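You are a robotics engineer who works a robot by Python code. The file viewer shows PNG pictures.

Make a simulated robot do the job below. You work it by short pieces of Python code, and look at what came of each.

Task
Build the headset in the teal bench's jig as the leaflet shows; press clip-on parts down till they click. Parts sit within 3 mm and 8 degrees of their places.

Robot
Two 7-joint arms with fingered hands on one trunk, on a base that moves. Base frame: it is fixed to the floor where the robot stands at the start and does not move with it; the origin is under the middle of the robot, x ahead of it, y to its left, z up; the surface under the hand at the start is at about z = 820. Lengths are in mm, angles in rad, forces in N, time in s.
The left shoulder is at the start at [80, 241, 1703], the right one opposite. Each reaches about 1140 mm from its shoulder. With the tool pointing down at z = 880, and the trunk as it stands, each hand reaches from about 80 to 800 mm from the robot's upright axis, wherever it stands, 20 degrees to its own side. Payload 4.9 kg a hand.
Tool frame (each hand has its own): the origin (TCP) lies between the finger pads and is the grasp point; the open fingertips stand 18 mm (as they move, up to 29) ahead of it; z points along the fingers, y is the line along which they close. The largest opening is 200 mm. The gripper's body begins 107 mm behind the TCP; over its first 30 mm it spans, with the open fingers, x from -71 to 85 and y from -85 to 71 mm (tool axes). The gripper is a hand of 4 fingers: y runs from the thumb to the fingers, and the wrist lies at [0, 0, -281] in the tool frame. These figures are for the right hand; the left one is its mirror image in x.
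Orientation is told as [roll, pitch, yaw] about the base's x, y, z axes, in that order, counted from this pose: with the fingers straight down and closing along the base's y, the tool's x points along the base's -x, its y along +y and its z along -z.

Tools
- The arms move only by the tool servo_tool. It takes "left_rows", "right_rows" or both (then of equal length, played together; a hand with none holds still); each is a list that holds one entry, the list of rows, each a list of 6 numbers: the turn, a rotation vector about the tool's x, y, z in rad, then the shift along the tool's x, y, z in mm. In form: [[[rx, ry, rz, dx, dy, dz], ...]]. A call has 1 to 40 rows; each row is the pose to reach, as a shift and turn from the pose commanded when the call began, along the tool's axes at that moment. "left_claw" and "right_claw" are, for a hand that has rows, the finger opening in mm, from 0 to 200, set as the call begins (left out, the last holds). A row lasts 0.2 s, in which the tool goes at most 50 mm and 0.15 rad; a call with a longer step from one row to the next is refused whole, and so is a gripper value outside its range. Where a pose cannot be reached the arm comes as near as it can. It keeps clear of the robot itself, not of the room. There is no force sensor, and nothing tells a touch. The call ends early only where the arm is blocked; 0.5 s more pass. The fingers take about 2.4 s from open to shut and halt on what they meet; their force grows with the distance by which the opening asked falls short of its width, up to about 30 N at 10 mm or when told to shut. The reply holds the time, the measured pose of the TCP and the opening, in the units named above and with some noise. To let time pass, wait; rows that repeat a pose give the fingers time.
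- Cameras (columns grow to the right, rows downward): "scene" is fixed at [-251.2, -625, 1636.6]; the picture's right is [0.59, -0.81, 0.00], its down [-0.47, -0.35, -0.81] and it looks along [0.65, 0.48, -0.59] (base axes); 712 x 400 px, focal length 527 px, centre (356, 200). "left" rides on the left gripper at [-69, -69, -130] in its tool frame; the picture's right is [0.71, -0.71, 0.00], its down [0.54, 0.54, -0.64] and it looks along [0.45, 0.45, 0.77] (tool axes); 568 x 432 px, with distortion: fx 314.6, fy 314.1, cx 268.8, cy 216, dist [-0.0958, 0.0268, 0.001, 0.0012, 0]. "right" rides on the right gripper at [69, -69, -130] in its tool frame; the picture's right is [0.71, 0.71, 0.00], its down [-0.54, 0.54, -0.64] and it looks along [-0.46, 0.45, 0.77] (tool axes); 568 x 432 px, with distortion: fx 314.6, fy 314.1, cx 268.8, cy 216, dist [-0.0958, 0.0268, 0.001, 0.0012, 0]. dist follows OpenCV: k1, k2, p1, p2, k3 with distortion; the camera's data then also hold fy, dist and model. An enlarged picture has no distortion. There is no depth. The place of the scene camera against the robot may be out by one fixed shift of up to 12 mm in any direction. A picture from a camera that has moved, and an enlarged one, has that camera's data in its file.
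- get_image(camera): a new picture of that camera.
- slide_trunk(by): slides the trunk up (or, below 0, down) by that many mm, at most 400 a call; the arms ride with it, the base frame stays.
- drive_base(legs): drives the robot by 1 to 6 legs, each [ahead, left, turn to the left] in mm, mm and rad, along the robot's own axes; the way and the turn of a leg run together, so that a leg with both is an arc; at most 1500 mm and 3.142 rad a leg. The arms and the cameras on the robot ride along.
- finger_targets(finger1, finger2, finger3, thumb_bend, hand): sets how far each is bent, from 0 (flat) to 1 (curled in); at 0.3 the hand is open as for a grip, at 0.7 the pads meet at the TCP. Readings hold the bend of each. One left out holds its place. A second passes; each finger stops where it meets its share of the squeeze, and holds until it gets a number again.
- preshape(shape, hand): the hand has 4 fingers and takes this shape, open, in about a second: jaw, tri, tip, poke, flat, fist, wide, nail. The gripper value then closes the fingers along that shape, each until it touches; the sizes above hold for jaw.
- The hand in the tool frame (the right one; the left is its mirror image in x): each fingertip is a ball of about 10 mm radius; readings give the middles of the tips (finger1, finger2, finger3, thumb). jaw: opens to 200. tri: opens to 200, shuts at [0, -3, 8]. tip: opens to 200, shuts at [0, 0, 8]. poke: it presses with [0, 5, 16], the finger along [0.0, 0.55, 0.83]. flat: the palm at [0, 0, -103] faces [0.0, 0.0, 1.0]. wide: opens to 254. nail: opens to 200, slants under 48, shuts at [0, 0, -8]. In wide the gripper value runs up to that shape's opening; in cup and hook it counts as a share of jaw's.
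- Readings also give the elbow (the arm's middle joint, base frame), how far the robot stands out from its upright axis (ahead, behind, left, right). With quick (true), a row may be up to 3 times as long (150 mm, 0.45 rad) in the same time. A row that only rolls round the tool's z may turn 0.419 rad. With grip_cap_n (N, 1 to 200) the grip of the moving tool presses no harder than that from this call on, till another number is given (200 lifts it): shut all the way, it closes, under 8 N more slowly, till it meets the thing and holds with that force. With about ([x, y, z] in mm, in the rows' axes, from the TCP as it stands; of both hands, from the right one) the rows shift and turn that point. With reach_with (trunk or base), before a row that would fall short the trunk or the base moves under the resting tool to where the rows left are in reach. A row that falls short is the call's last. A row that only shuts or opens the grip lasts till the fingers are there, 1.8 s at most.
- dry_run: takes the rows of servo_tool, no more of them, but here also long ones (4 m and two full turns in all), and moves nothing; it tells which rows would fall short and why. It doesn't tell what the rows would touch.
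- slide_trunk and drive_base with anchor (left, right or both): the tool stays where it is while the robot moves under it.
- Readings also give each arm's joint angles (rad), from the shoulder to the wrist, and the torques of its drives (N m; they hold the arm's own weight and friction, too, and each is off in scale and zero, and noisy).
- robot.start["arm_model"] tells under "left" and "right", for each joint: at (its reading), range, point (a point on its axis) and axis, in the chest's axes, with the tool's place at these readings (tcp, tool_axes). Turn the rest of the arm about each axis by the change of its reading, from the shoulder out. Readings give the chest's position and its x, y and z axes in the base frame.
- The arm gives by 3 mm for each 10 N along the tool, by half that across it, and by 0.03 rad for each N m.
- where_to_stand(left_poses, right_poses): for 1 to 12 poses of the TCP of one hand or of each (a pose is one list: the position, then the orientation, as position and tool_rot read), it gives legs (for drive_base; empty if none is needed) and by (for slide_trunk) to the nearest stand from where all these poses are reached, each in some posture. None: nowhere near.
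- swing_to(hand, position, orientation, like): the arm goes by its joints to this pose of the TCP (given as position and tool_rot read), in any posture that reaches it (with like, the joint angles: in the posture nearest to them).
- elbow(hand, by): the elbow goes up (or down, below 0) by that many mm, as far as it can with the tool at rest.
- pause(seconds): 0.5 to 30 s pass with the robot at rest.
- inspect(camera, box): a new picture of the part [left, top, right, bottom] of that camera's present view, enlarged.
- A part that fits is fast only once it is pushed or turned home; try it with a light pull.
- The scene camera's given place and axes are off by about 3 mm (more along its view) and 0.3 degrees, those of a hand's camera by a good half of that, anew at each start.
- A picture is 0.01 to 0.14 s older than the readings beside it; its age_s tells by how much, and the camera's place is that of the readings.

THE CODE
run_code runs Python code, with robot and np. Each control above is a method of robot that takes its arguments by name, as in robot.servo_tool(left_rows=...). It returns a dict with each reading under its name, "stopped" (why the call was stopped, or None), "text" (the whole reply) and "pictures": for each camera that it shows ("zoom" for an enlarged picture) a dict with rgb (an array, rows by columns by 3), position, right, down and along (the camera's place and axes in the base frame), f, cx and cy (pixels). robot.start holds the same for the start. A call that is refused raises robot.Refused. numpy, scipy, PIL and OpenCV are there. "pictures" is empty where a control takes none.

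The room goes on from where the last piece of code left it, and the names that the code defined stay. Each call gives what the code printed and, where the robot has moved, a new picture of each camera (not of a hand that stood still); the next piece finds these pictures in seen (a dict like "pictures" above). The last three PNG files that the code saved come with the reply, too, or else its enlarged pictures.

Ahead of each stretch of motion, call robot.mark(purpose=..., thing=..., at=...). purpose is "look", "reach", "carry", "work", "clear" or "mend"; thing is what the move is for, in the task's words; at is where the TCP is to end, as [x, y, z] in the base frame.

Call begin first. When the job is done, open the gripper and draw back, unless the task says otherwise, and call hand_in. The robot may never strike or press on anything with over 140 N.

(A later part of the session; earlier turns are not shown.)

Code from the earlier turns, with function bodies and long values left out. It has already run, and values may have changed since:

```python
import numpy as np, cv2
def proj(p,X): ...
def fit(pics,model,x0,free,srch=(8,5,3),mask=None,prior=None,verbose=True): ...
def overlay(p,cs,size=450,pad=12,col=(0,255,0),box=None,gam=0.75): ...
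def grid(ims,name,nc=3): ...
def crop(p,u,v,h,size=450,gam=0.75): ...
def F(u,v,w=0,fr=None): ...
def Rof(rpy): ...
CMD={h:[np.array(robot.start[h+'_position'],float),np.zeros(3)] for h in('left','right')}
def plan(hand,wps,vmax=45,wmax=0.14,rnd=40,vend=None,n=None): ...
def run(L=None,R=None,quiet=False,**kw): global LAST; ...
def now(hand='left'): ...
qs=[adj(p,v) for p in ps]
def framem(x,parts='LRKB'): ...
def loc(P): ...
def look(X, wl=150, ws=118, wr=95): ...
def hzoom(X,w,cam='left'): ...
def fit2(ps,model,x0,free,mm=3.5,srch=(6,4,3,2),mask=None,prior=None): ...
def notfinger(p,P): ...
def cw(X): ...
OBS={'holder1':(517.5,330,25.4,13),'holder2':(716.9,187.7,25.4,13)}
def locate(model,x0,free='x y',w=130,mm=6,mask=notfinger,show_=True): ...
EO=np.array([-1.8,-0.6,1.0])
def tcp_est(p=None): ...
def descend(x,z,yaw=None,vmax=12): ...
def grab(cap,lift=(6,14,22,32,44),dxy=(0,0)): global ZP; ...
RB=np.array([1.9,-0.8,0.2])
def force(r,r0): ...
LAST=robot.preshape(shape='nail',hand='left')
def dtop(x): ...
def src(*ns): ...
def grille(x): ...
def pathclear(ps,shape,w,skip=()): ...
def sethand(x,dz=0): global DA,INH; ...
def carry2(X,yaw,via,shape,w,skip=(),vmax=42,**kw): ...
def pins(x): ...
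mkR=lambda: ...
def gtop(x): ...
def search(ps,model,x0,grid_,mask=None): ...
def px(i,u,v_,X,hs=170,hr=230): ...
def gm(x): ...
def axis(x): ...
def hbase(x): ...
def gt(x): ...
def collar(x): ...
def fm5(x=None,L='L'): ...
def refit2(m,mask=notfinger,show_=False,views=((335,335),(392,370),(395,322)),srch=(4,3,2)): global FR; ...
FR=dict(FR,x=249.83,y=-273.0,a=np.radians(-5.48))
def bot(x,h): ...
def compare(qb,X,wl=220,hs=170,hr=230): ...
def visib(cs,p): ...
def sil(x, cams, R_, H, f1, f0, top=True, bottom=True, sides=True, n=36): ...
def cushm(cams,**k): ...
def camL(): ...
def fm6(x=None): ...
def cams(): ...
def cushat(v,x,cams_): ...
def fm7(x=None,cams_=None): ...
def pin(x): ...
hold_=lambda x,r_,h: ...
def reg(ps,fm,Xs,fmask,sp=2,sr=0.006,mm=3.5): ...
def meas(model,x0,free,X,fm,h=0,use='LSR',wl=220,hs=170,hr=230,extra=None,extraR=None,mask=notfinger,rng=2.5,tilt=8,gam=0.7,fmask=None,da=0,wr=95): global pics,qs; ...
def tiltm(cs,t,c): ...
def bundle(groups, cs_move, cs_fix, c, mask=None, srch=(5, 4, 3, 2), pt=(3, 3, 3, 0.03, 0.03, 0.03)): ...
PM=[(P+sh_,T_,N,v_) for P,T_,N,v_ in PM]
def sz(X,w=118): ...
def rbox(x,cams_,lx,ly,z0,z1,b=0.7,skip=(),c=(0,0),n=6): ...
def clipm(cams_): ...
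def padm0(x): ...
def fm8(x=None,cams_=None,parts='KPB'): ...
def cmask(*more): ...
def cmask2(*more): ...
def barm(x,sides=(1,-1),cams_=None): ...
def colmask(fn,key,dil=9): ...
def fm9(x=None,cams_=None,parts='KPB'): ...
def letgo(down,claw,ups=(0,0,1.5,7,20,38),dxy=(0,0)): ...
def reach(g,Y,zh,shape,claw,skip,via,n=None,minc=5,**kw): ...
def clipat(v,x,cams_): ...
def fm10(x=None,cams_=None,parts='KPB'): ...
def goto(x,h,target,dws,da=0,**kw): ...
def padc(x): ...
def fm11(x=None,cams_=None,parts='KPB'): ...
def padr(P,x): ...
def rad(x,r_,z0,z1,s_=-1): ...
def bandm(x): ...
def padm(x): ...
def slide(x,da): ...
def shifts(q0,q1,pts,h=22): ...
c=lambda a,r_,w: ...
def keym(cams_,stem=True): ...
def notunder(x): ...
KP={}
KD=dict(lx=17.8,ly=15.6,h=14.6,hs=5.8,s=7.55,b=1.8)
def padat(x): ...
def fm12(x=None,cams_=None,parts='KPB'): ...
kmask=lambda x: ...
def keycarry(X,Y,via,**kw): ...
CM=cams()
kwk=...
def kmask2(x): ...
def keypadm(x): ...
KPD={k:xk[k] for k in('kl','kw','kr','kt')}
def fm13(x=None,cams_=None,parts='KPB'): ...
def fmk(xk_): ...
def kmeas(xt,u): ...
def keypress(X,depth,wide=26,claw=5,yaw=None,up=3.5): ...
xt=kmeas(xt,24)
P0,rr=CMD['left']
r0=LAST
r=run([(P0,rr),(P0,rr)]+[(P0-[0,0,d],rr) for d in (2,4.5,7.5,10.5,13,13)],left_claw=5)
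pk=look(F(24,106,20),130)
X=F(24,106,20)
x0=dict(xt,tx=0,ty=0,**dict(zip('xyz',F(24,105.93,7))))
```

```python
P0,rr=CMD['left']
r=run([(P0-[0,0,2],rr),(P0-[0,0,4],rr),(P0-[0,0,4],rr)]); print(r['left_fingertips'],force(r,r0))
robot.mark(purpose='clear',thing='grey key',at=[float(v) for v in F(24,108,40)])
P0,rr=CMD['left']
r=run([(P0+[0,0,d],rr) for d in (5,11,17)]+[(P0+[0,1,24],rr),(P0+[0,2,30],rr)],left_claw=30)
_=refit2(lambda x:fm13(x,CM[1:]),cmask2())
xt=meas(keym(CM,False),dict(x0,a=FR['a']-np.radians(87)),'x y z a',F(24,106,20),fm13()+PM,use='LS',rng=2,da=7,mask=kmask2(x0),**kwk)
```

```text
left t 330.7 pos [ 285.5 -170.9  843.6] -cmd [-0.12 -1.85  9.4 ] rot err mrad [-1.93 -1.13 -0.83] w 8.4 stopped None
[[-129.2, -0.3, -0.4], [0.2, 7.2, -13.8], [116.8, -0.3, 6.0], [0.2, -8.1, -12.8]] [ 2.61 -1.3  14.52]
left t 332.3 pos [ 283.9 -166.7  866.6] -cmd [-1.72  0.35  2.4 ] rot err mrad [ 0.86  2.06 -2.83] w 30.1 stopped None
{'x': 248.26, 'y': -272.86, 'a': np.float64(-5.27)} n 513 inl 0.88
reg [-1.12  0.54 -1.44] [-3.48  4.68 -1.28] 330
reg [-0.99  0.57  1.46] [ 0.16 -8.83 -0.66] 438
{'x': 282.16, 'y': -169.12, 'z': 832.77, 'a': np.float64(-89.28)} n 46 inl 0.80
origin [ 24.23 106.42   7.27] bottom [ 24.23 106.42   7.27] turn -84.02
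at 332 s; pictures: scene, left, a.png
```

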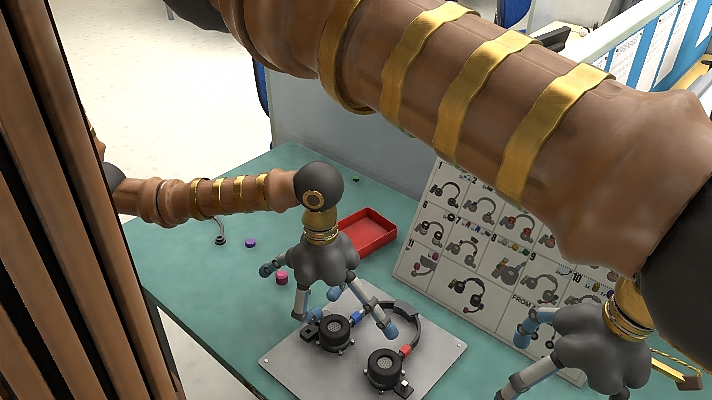

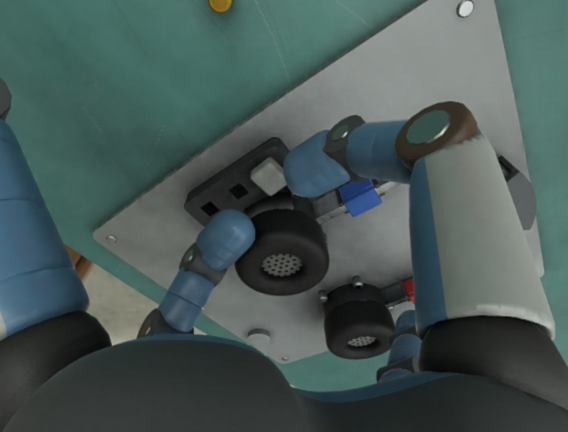

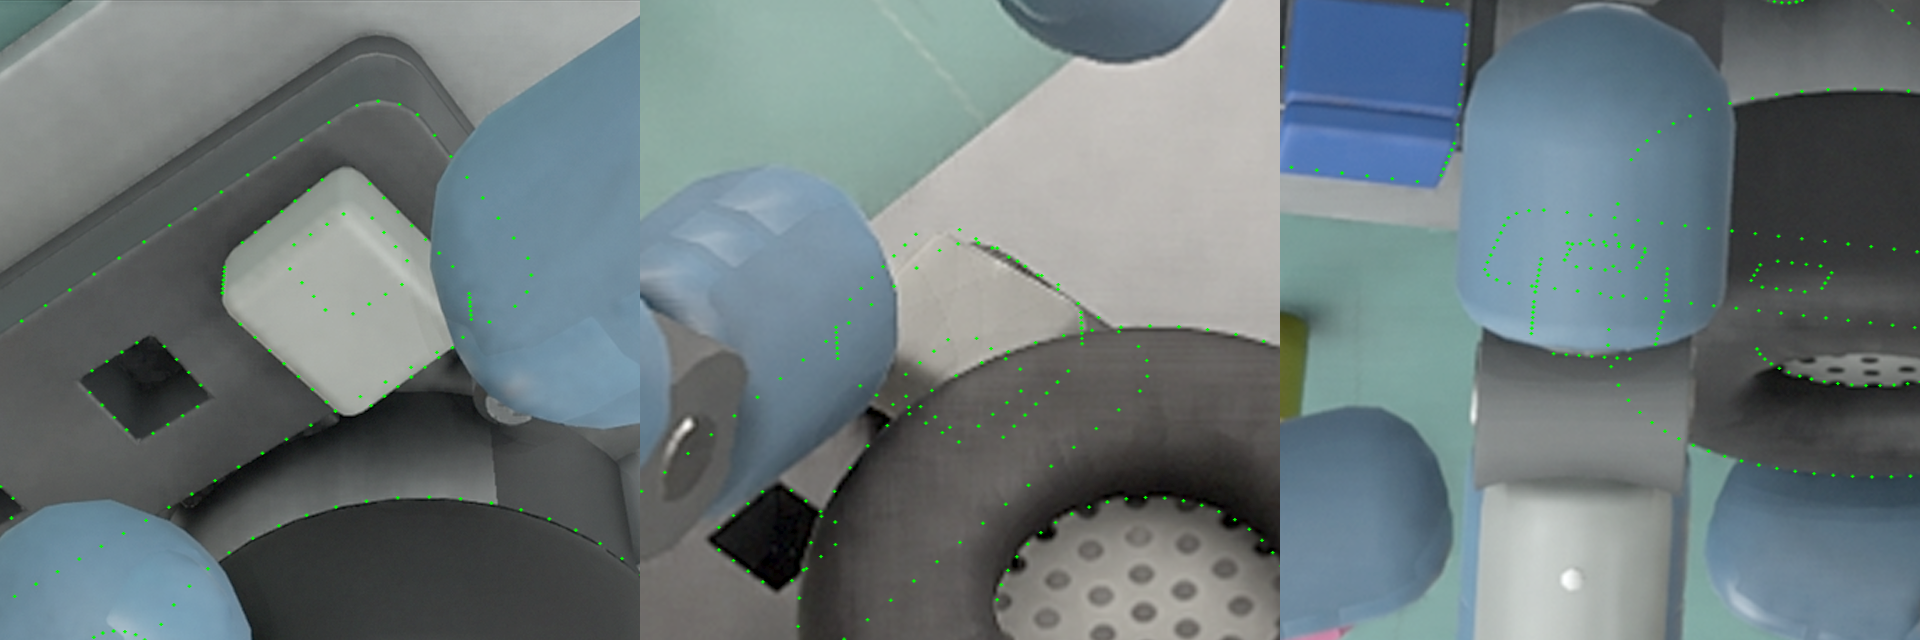

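```python
for z_ in(5.8,6.3):
    x2=fit(qs[:2],keym(CM,False),dict(xt,**dict(zip('xyz',F(23.8,105.6,z_)))),'x y z a',mask=kmask2(x0),srch=(2.5,2)); print(loc(bot(x2,0)),np.degrees(x2['a']-FR['a']))
grid([overlay(qs[0],keym(CM,False)(x2),800,pad=50),overlay(qs[1],keym(CM,False)(x2),800,pad=20,gam=1.3)],'b.png',2)
```

```text
{'x': 281.77, 'y': -169.49, 'z': 832.01, 'a': np.float64(-89.43)} n 46 inl 0.78
[ 23.88 106.01   6.51] -84.16200517848276
{'x': 281.78, 'y': -169.48, 'z': 832.03, 'a': np.float64(-89.38)} n 45 inl 0.80
[ 23.88 106.02   6.53] -84.1113478356428
at 332 s; pictures: b.png
```

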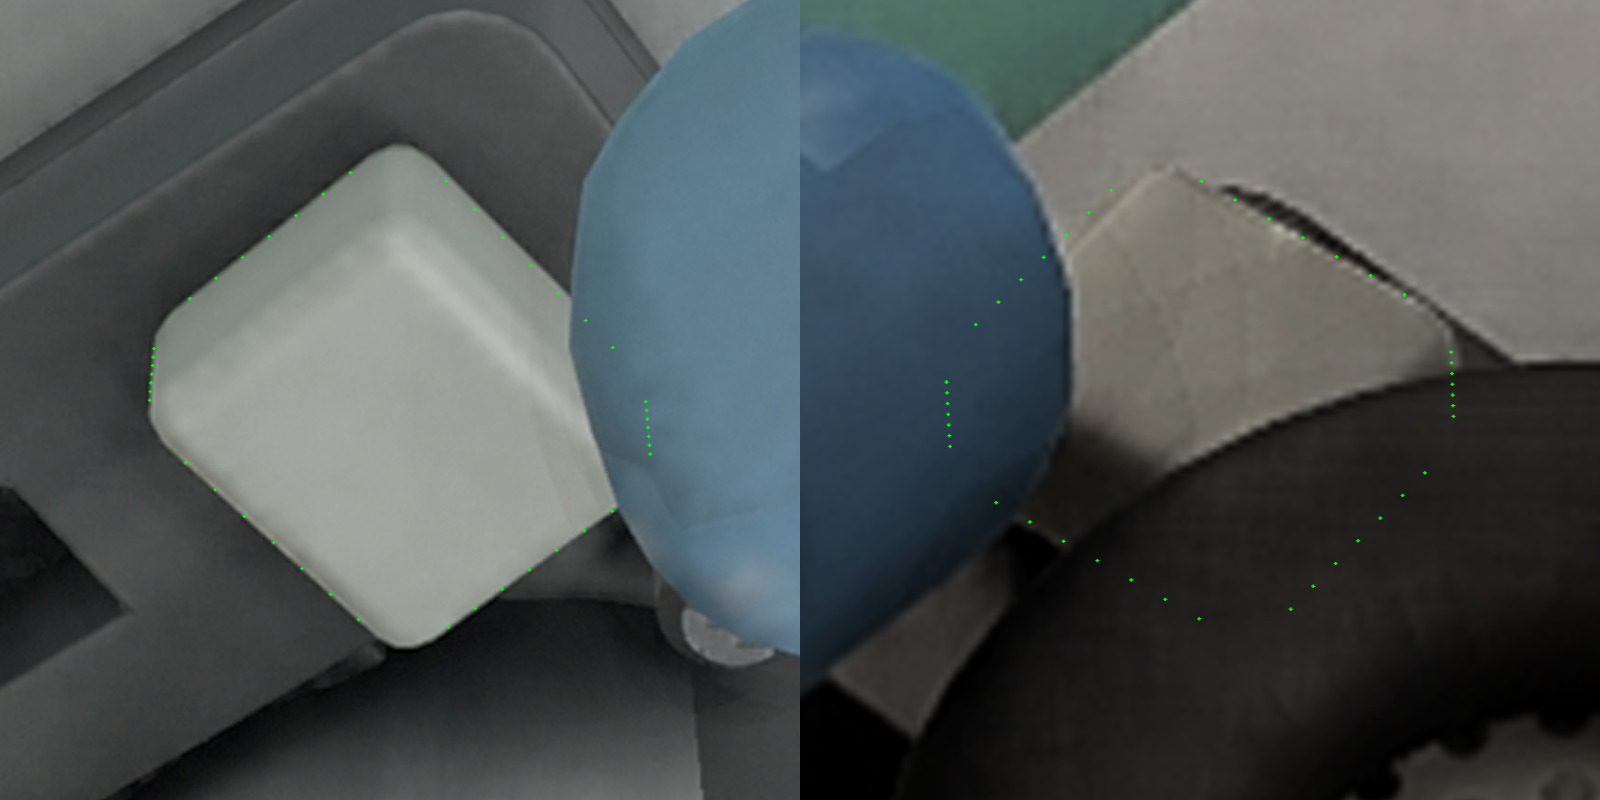

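```python
robot.mark(purpose='work',thing='grey key: light pull',at=[float(v) for v in F(24,106,17)])
P0,rr=CMD['left']; P=np.array([P0[0],P0[1]-1.2,839.2])
r=run(plan('left',[(P,rr)],vmax=10)); r0=r
r=run([(P,rr)],left_claw=0,grip_cap_n=4); print(r['left_fingertips'])
q1=look(F(24,106,20),130)
r1=rr+[0,0,np.radians(-5)]
r=run([(P+[0,0,1.2],rr+[0,0,np.radians(-2)]),(P+[0,0,2.4],rr+[0,0,np.radians(-4)]),(P+[0,0,3.0],r1)]); print(r['left_fingertips'],force(r,r0))
pk=look(F(24,106,20),130)
print(shifts(q1[1],pk[1],{'key':F(31,114,21),'cushion hole':F(0,60,37),'keypad end':F(-37,95,11),'clip':F(52,54,21)}))
X=F(24,106,20); grid([crop(q1[0],284,216,216,640),crop(q1[1],*proj(q1[1],X),130,640),crop(pk[0],284,216,216,640),crop(pk[1],*proj(q1[1],X),130,640)],'a.png',2)
```

```text
left t 333.7 pos [ 283.9 -170.   842. ] -cmd [-1.72 -1.75  2.8 ] rot err mrad [ 0.86  2.06 -2.83] w 30.1 stopped None
left t 335.2 pos [ 283.8 -169.6  842.3] -cmd [-1.82 -1.35  3.1 ] rot err mrad [ 0.86  2.06 -2.83] w 11.3 stopped None
[[-135.8, -0.6, -4.6], [0.1, 15.4, -8.2], [133.0, 0.1, -3.0], [0.5, -15.2, -8.8]]
left t 336.3 pos [ 283.4 -169.3  844.3] -cmd [-2.22 -1.05  2.1 ] rot err mrad [-2.02 -0.96  1.44] w 10.6 stopped None
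[[-127.6, 0.3, 0.0], [1.4, 16.2, -7.5], [127.5, -0.4, 1.3], [0.4, -15.3, -7.2]] [-0.03  0.36  0.28]
{'key': (np.float64(1.41), np.float64(1.3), 0.98), 'cushion hole': (np.float64(0.23), np.float64(1.61), 0.98), 'keypad end': (np.float64(-1.06), np.float64(2.48), 0.94), 'clip': (np.float64(-0.71), np.float64(1.29), 0.85)}
at 336 s; pictures: scene, left, a.png
```

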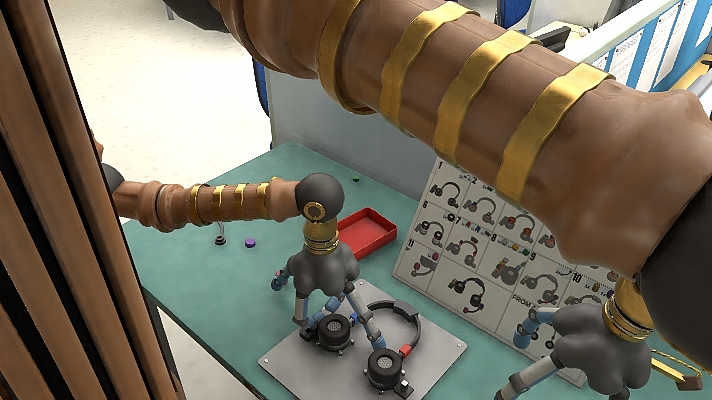

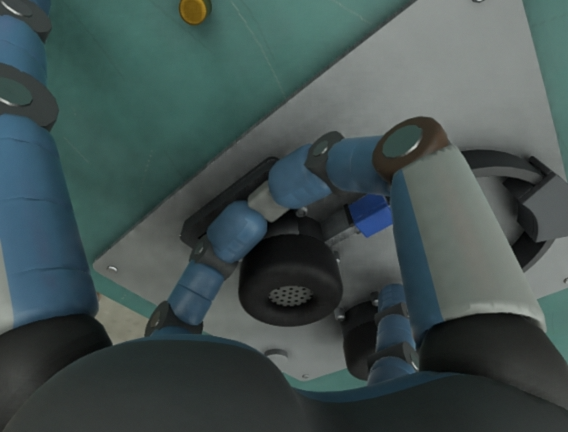

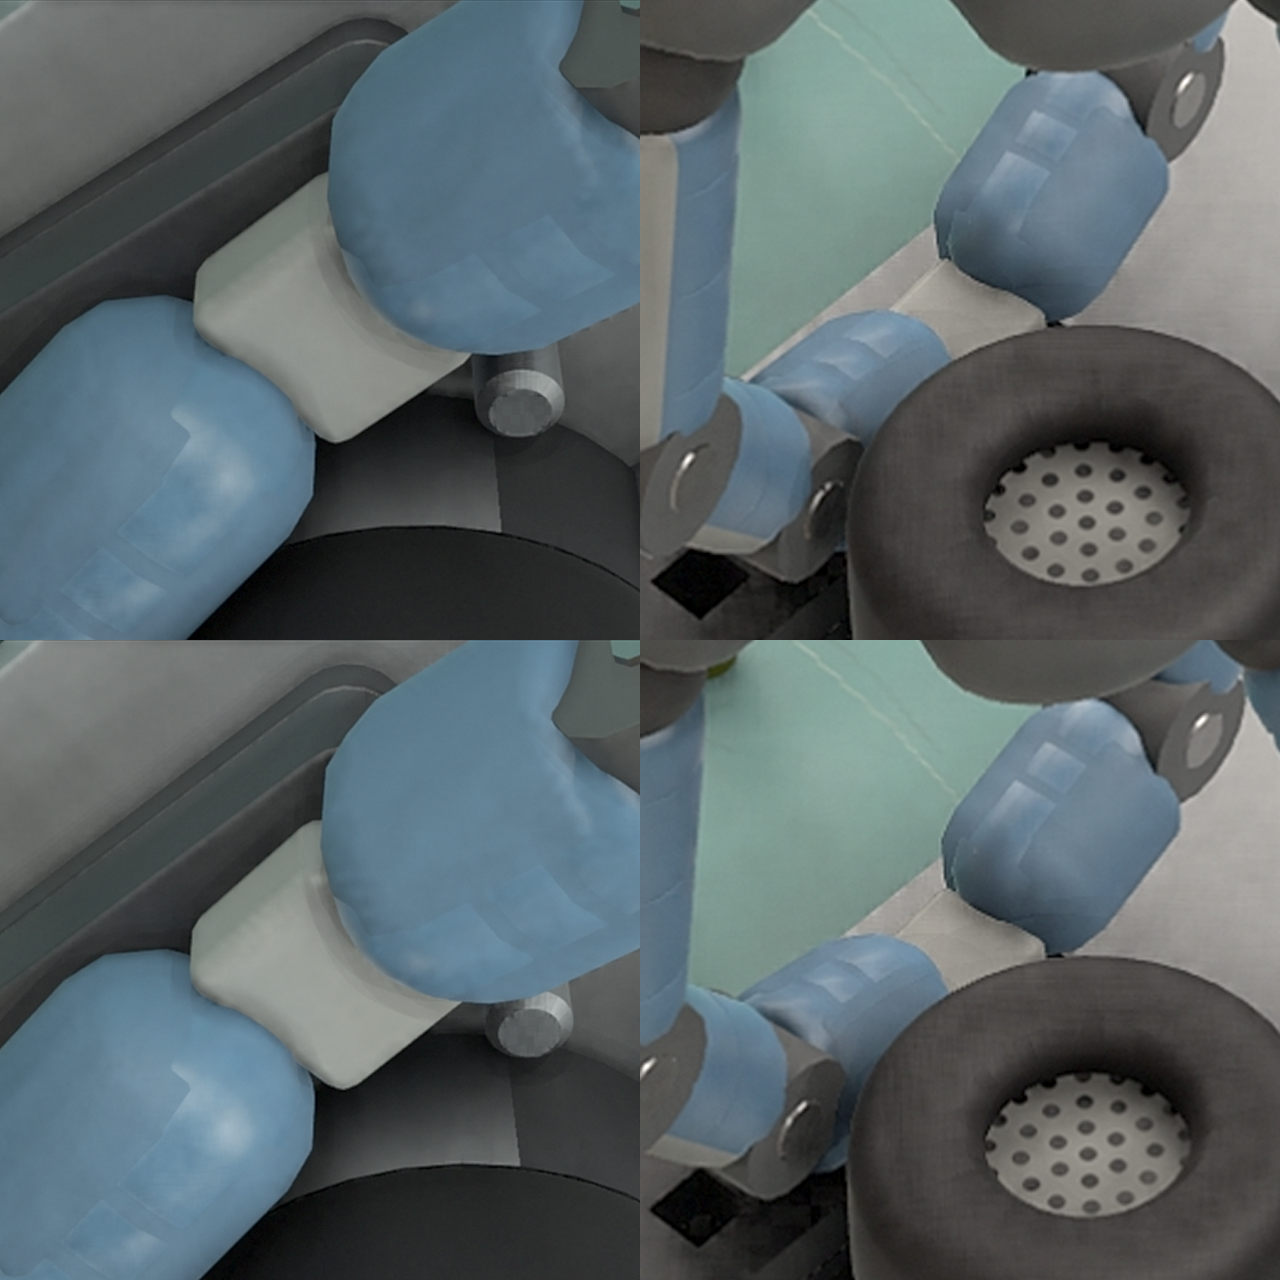

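```python
robot.mark(purpose='clear',thing='grey key',at=[float(v) for v in F(24,110,70)])
P0,rr=CMD['left']; r2=rr+[0,0,np.radians(3)]
r=run([(P0+[0,0,-1.5],rr+[0,0,np.radians(1.5)]),(P0+[0,0,-2.6],r2)]); P0,rr=CMD['left']
r=run([(P0,rr),(P0+[0,0,0.5],rr),(P0+[0,0.3,3],rr),(P0+[0,1,10],rr),(P0+[1,3,24],rr),(P0+[3,8,42],rr)],left_claw=32,grip_cap_n=20)
_=refit2(lambda x:fm13(x,CM[1:]),cmask2())
x0=dict(x2,a=FR['a']-np.radians(84),**dict(zip('xyz',F(24,106,6.2))))
kwk.update(fmask=fmk(x0),wl=110)
xk=meas(keym([camL()]+CM[1:],False),x0,'x y z a',F(20,106,16),fm13(FR,[camL()]+CM[1:])+PM,use='LS',rng=0.8,da=3,mask=kmask2(x0),**kwk)
xk2=fit(qs[:1],keym([camL()],False),xk,'x y a lx ly',mask=notfinger,srch=(3,2)); print(np.degrees(xk2['a']-FR['a']))
xf2=fit(qs[:1],lambda x:keypadm(dict(x,**KPD))+framem(x,'K'),FR,'x y a',mask=fmk(x0),srch=(3,2))
```

```text
left t 337.4 pos [ 284.  -169.   841.5] -cmd [-1.62 -0.75  1.9 ] rot err mrad [ 3.9   3.13 -3.92] w 10.7 stopped None
left t 339.9 pos [ 286.7 -160.1  883. ] -cmd [-1.92  0.15  1.4 ] rot err mrad [ 2.97  1.1  -3.92] w 32.2 stopped None
{'x': 247.9, 'y': -273.01, 'a': np.float64(-5.27)} n 518 inl 0.88
reg [-0.72  1.43 -1.32] [-4.1   4.34  0.16] 373
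reg [ 1.33  0.63 -0.31] [ 1.78  4.05 -1.12] 470
{'x': 281.4, 'y': -169.65, 'z': 831.97, 'a': np.float64(-89.33)} n 57 inl 0.93
origin [ 23.87 106.     6.47] bottom [ 23.87 106.     6.47] turn -84.06
{'x': 281.53, 'y': -169.66, 'a': np.float64(-89.24), 'lx': 17.88, 'ly': 15.88} n 30 inl 1.00
-83.97356924162122
{'x': 248.2, 'y': -273.01, 'a': np.float64(-5.12)} n 60 inl 0.98
at 340 s; pictures: scene, left, a.png
```

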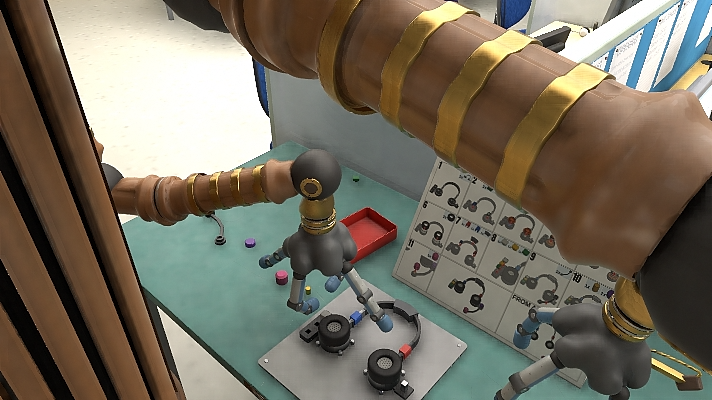

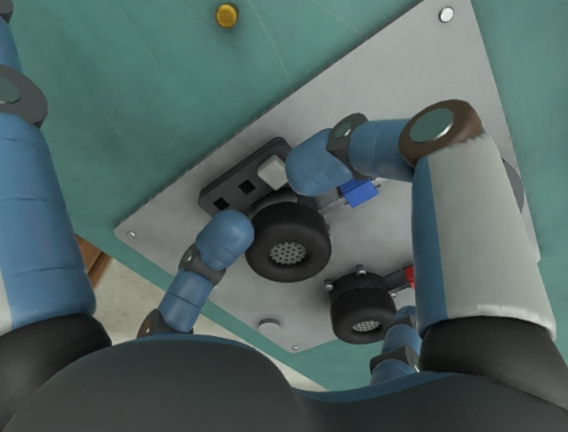

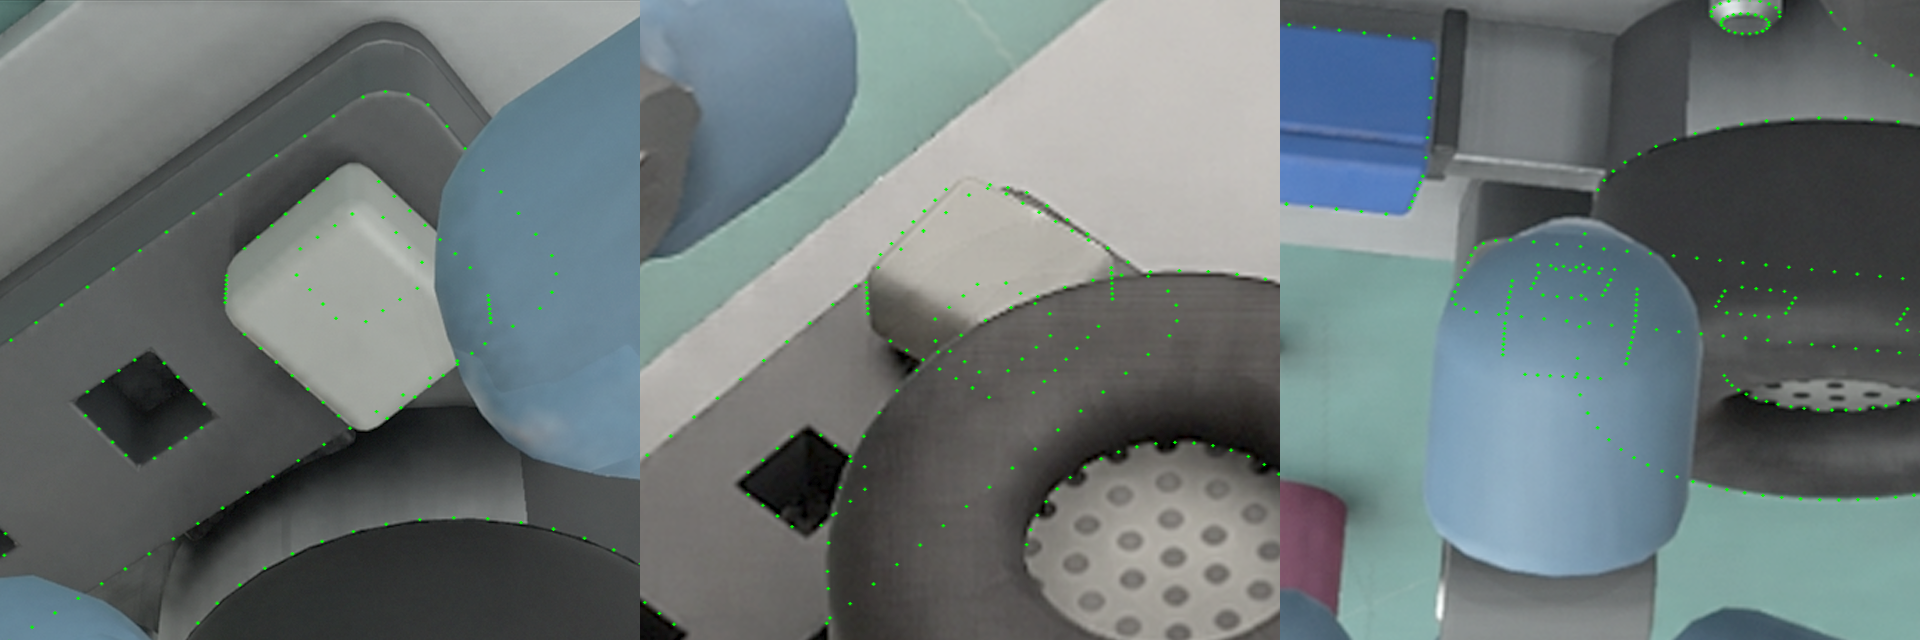

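```python
from PIL import Image
a=robot.get_image(camera='scene'); b=robot.get_image(camera='left')
Image.fromarray(a['pictures']['scene']['rgb']).resize((1424,800)).save('a.png'); Image.fromarray(b['pictures']['left']['rgb']).resize((1136,864)).save('b.png')
print(a['text'][:2500])
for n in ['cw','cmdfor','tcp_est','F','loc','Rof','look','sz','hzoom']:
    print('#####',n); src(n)
print(RB, CMD, FR)
for k in OBS:
    if not k.startswith('tray'): print(k,OBS[k])
```

```text
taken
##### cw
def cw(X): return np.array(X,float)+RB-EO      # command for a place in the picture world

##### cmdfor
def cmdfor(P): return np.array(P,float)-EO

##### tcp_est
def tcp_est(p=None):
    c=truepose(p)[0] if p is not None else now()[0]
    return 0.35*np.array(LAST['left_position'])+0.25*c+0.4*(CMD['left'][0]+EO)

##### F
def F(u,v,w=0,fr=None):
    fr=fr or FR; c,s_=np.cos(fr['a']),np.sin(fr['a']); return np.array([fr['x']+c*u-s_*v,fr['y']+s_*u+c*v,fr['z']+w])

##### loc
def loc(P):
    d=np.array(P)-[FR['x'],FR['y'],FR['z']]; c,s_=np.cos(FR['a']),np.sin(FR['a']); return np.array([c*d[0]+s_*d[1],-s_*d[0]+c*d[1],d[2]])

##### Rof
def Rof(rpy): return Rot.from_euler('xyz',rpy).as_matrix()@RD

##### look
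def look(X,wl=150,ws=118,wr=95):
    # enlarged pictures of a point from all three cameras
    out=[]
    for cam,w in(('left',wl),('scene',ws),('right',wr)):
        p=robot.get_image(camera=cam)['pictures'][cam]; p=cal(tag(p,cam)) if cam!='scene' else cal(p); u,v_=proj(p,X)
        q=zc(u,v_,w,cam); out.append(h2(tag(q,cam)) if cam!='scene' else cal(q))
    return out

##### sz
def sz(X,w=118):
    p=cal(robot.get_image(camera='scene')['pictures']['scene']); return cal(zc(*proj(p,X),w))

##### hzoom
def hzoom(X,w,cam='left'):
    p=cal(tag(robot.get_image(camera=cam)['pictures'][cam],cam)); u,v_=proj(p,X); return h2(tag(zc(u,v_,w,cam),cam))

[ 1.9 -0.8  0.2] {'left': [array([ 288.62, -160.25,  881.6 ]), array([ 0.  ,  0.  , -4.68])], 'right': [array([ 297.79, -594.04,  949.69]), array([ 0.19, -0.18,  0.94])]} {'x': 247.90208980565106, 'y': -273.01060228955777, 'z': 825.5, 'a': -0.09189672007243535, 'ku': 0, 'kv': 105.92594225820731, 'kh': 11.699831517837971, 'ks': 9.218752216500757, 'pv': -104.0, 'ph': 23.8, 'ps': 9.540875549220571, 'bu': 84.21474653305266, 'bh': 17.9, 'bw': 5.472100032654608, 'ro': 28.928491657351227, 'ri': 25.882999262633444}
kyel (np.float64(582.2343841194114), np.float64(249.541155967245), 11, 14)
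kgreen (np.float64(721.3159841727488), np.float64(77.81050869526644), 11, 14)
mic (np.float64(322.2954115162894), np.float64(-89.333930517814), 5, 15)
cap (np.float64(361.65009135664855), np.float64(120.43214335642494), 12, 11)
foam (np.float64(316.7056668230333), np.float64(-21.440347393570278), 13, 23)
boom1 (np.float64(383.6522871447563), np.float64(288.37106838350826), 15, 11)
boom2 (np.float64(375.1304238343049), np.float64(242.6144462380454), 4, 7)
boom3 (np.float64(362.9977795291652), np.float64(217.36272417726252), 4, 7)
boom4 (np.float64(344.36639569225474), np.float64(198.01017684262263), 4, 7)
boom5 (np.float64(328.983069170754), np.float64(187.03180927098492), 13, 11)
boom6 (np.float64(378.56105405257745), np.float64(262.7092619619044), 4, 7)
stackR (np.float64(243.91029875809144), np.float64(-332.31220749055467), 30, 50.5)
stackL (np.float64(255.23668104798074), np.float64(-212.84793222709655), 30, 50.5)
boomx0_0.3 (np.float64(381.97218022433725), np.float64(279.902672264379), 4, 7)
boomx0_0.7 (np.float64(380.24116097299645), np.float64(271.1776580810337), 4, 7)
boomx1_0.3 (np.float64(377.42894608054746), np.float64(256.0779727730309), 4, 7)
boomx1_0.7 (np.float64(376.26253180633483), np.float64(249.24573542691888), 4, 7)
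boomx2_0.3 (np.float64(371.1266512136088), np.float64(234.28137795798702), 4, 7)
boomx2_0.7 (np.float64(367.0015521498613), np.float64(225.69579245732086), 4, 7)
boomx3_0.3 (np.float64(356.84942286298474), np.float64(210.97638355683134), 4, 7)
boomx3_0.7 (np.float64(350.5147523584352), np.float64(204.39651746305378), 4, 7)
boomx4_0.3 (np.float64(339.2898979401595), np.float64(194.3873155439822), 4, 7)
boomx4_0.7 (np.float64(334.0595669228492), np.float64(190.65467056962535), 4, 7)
at 340 s; pictures: a.png, b.png
```

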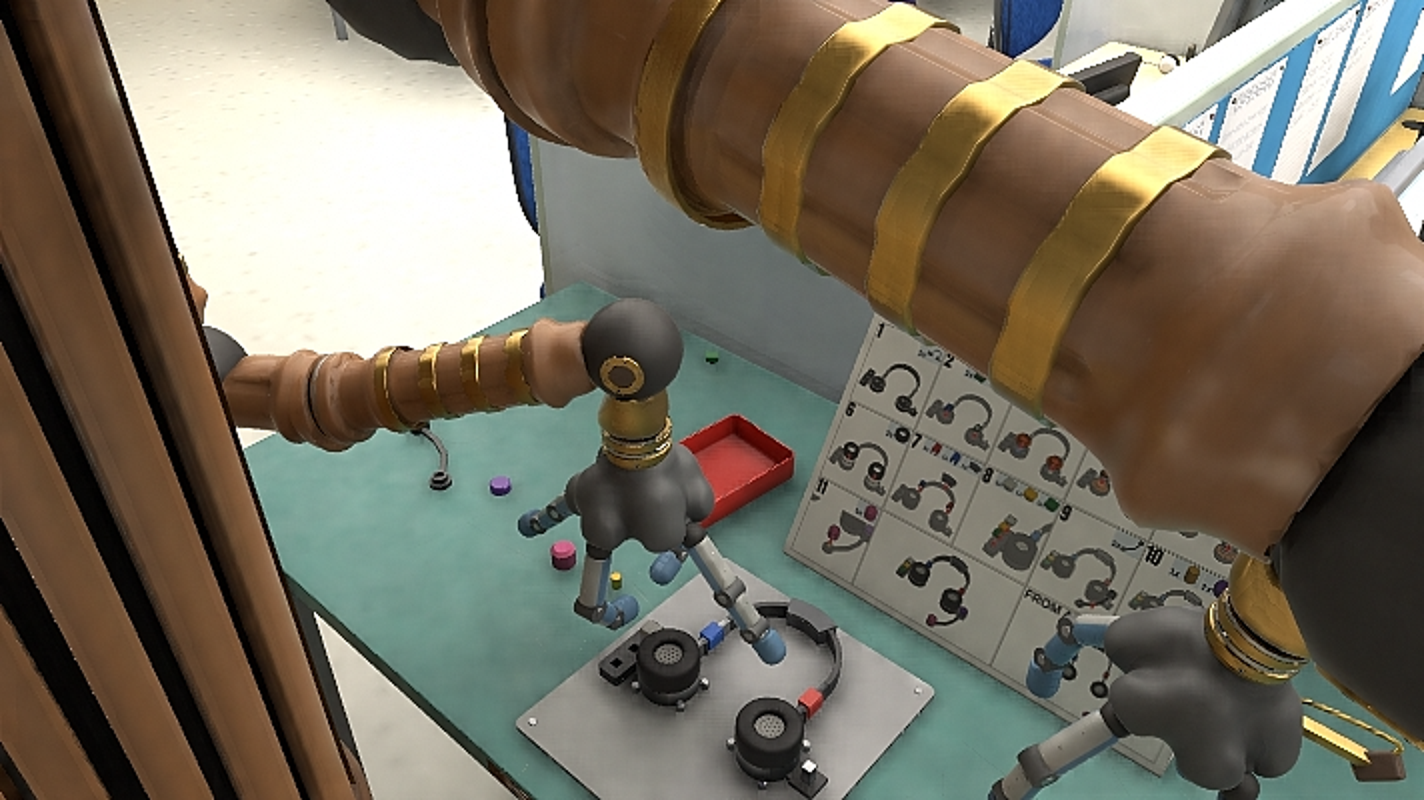

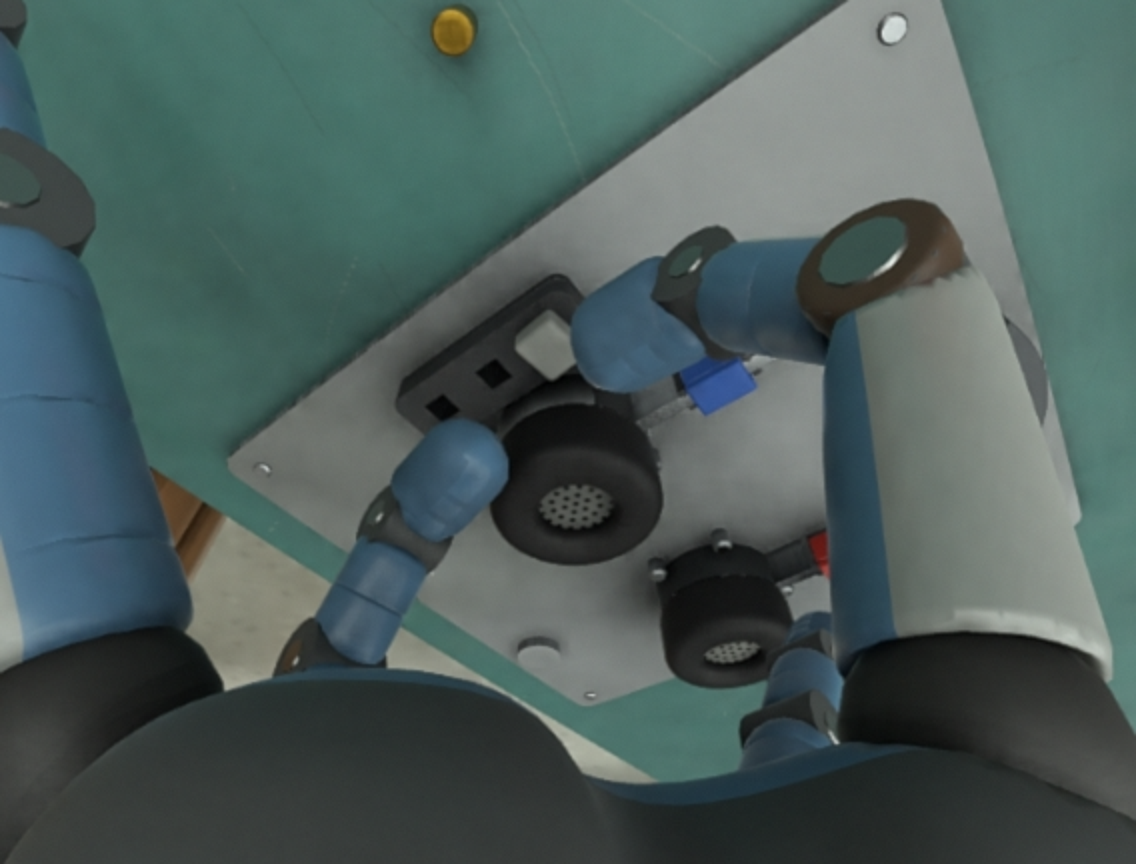

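```python
g=dict(KP['kyel']); g.update({k:KD[k] for k in('lx','ly','h','hs','s')})
Yp=np.radians(-167.5+15)
robot.mark(purpose='reach',thing='yellow key',at=[float(g['x']),float(g['y']),829.5])
P0,rr=CMD['left']
via=[(np.array([310,-110,908.]),rr+[0,0,0.22])]
r=reach(g,Yp,852,'nail',32,('kyel',),via)
CM=cams()
xk=locate(keym(CM),g,'x y a',w=110,mm=5)
print(xk['x'],xk['y'],np.degrees(xk['a']),tcp_est(),{k:v for k,v in r.items() if 'bend' in k})
```

```text
18 rows (30.0, 'stackL') every row is in reach
left t 344.0 pos [584.8 248.6 851.8] -cmd [-1.42 -2.15  0.8 ] rot err mrad [ 1.74  3.16 -1.38] w 32.2 stopped None
[[-144.2, 0.0, -11.4], [-0.9, 24.8, -7.7], [143.0, 0.3, -10.9], [-0.1, -26.4, -8.1]]
{'x': 583.26, 'y': 250.34, 'a': np.float64(13.18)} n 40 inl 0.78
583.2641905099459 250.3388886422692 13.178699401086522 [584.79 249.35 852.03] {'left_bend': [0.0, 0.7, 0.0, 0.58], 'right_bend': [0.4, 0.4, 0.4, 0.41]}
at 344 s; pictures: scene, left, a.png
```

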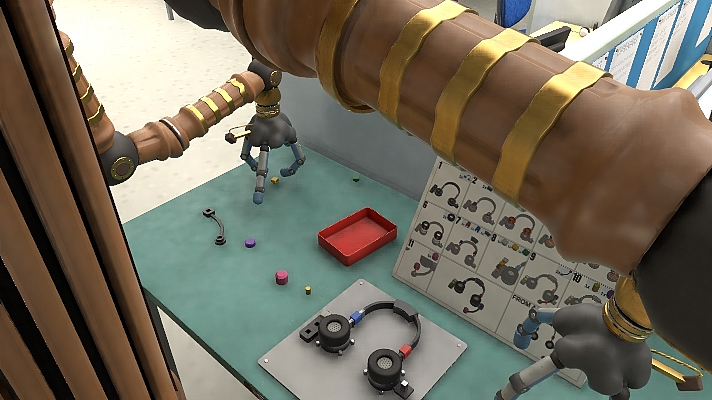

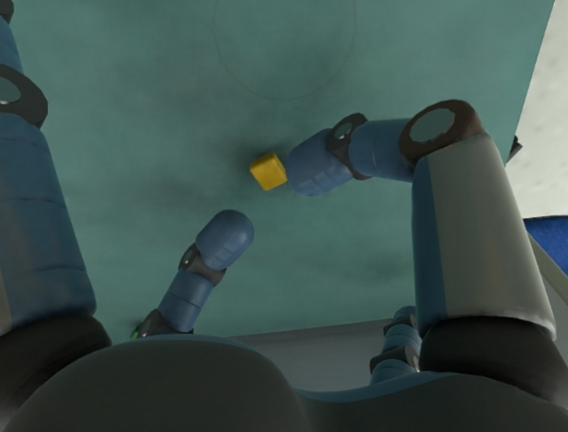

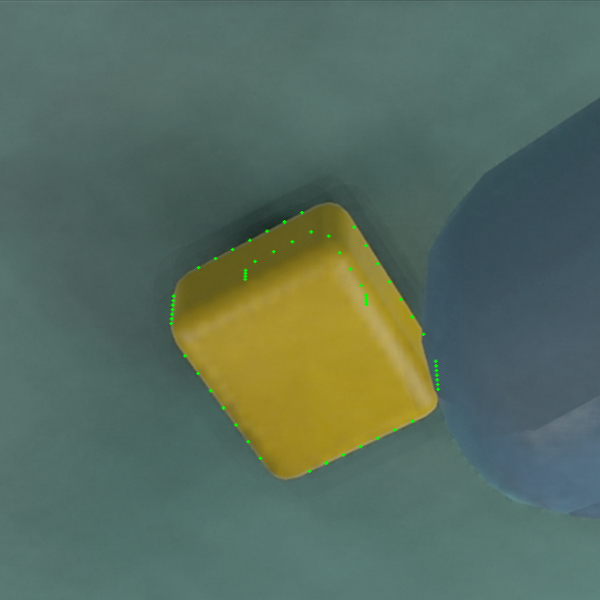

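```python
X=np.array([xk['x'],xk['y'],xk['z']+8]); qL=hzoom(X,110); qS=sz(X,60)
x3=fit2([qL,qS],keym(CM,False),xk,'x y z a',mm=3,mask=notfinger)
xs=fit2([qS],keym(CM,False),xk,'x y',mm=3,mask=notfinger)
grid([overlay(qL,keym(CM,False)(x3),600,box=(284,216,216)),overlay(qS,keym(CM,False)(x3),600,box=(*proj(qS,X),80))],'a.png',2)
print(tcp_est(), now()[0], LAST['left_position'], CMD['left'][0]+EO)
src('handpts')
```

```text
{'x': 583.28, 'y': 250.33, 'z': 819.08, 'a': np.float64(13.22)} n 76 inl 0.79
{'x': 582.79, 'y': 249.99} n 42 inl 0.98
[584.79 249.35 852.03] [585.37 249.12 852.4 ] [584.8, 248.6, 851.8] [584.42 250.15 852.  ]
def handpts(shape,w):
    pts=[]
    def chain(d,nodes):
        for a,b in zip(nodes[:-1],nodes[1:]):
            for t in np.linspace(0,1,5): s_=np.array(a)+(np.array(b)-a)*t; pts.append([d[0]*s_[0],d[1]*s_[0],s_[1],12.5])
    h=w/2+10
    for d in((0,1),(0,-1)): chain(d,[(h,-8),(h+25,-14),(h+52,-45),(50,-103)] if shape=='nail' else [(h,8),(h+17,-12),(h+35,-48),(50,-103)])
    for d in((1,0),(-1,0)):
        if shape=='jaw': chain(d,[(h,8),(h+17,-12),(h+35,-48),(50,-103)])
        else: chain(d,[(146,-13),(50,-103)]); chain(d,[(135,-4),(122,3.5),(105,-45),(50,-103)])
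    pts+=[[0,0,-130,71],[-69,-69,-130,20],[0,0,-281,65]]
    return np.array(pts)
at 344 s; pictures: a.png
```

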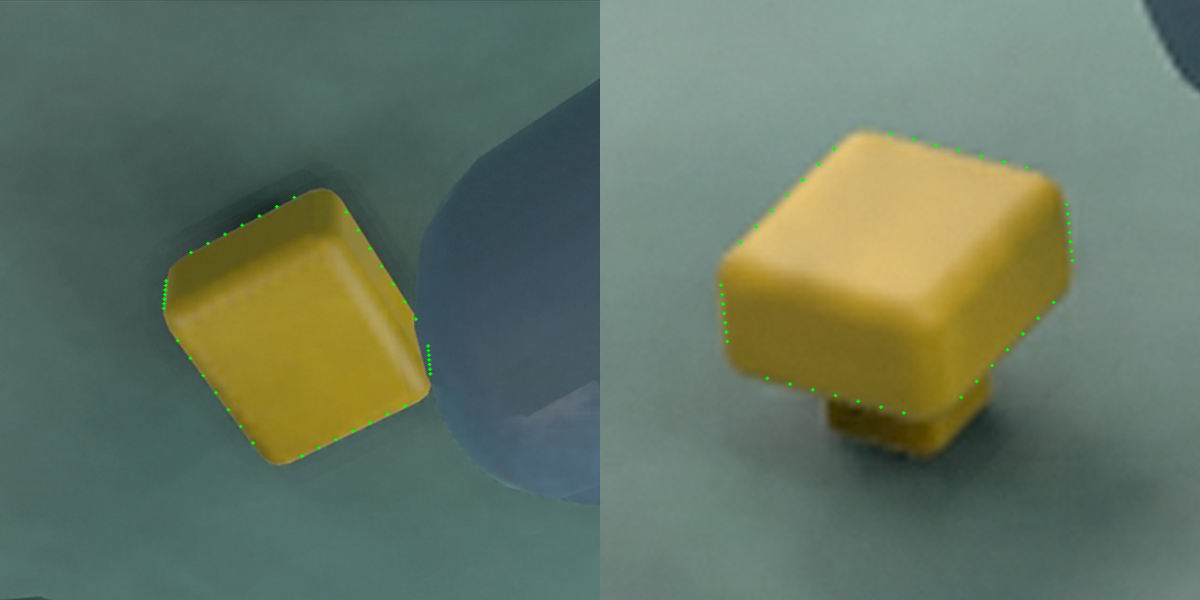

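```python
xk=dict(xk,**{k:x3[k] for k in('x','y','z','a')})
R_=Rof(CMD['left'][1]); off=R_@np.array([-0.4,-0.5,0])
r=descend(dict(x=xk['x']-off[0],y=xk['y']-off[1]),828.8,yaw=np.radians(-152.0))
P0,rr=grab(3)
q=hzoom([xk['x'],xk['y'],xk['z']+10],110); CM=cams()
x1=fit2([q,sz([xk['x'],xk['y'],xk['z']+8],60)],keym(CM,False),xk,'x y z a',mm=3,mask=notfinger)
print(tcp_est(),'misalignment',np.degrees(rr[2]+np.pi-x1['a']))
grid([overlay(q,keym(CM,False)(x1),600,box=(284,216,216))],'a.png',1)
```

```text
left t 345.3 pos [584.2 250.5 828.3] -cmd [-1.09 -0.97  0.53] rot err mrad [ 3.48  4.11 -0.1 ] w 32.2 stopped None
left t 346.7 pos [584.2 250.6 828.4] -cmd [-1.09 -0.87  0.63] rot err mrad [ 3.48  4.11 -0.1 ] w 12.7 stopped None
[[-136.3, 0.1, -5.5], [0.3, 16.0, -7.7], [139.7, -0.3, -7.7], [-0.5, -16.0, -8.6]] [-1.25, 13.17, 0.15, 8.57, -0.33, -0.03, 0.08]
{'x': 583.71, 'y': 250.99, 'z': 819.19, 'a': np.float64(18.43)} n 37 inl 0.76
[583.7  250.73 828.6 ] misalignment 9.572591787799066
at 347 s; pictures: scene, left, a.png
```

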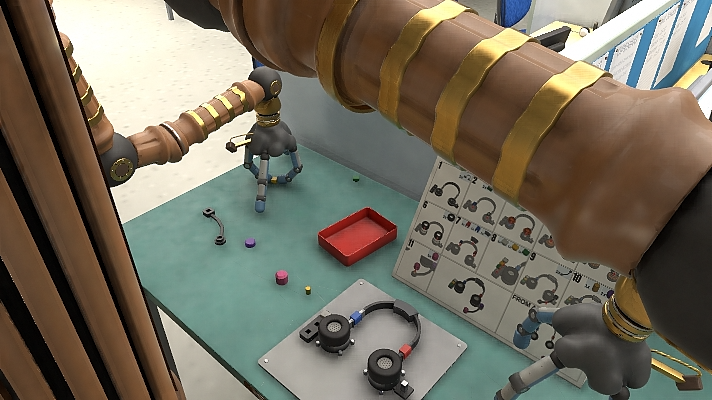

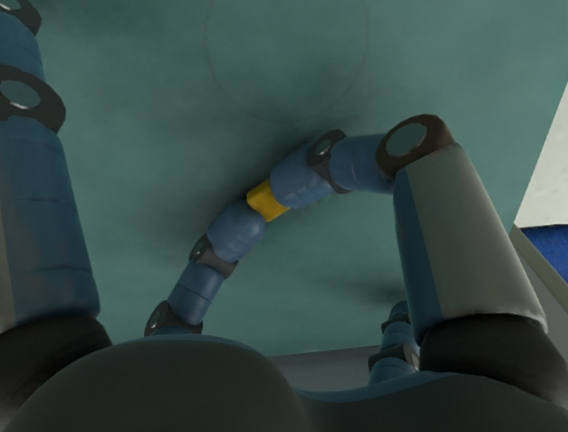

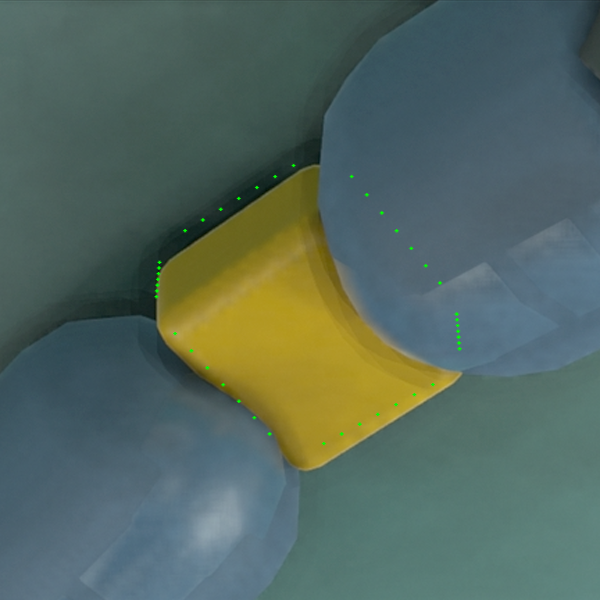

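```python
X=np.array([x1['x'],x1['y'],x1['z']+8]); q=hzoom(X,110); qS=sz(X,60)
xa=search([q],keym(CM,False),x1,dict(x=np.arange(-3,3.1,.5),y=np.arange(-3,3.1,.5),a=np.radians(np.arange(-6,7,2.))),notfinger)
xa=fit([q],keym(CM,False),xa,'x y a',mask=notfinger,srch=(4,3,2))
xb=fit([q,qS],keym(CM,False),xa,'x y z a tx ty',mask=notfinger,srch=(6,4,3,2),prior=dict(tx=0.1,ty=0.1)) if 0 else xa
grid([overlay(q,keym(CM,False)(xa),600,box=(284,216,216)),overlay(qS,keym(CM,True)(xa),600,box=(*proj(qS,X),110))],'a.png',2)
print('misalignment',np.degrees(rr[2]+np.pi-xa['a']))
```

```text
{'x': 584.8, 'y': 250.67, 'a': np.float64(22.48)} n 18 inl 0.94
misalignment 5.5189413677321655
at 347 s; pictures: a.png
```

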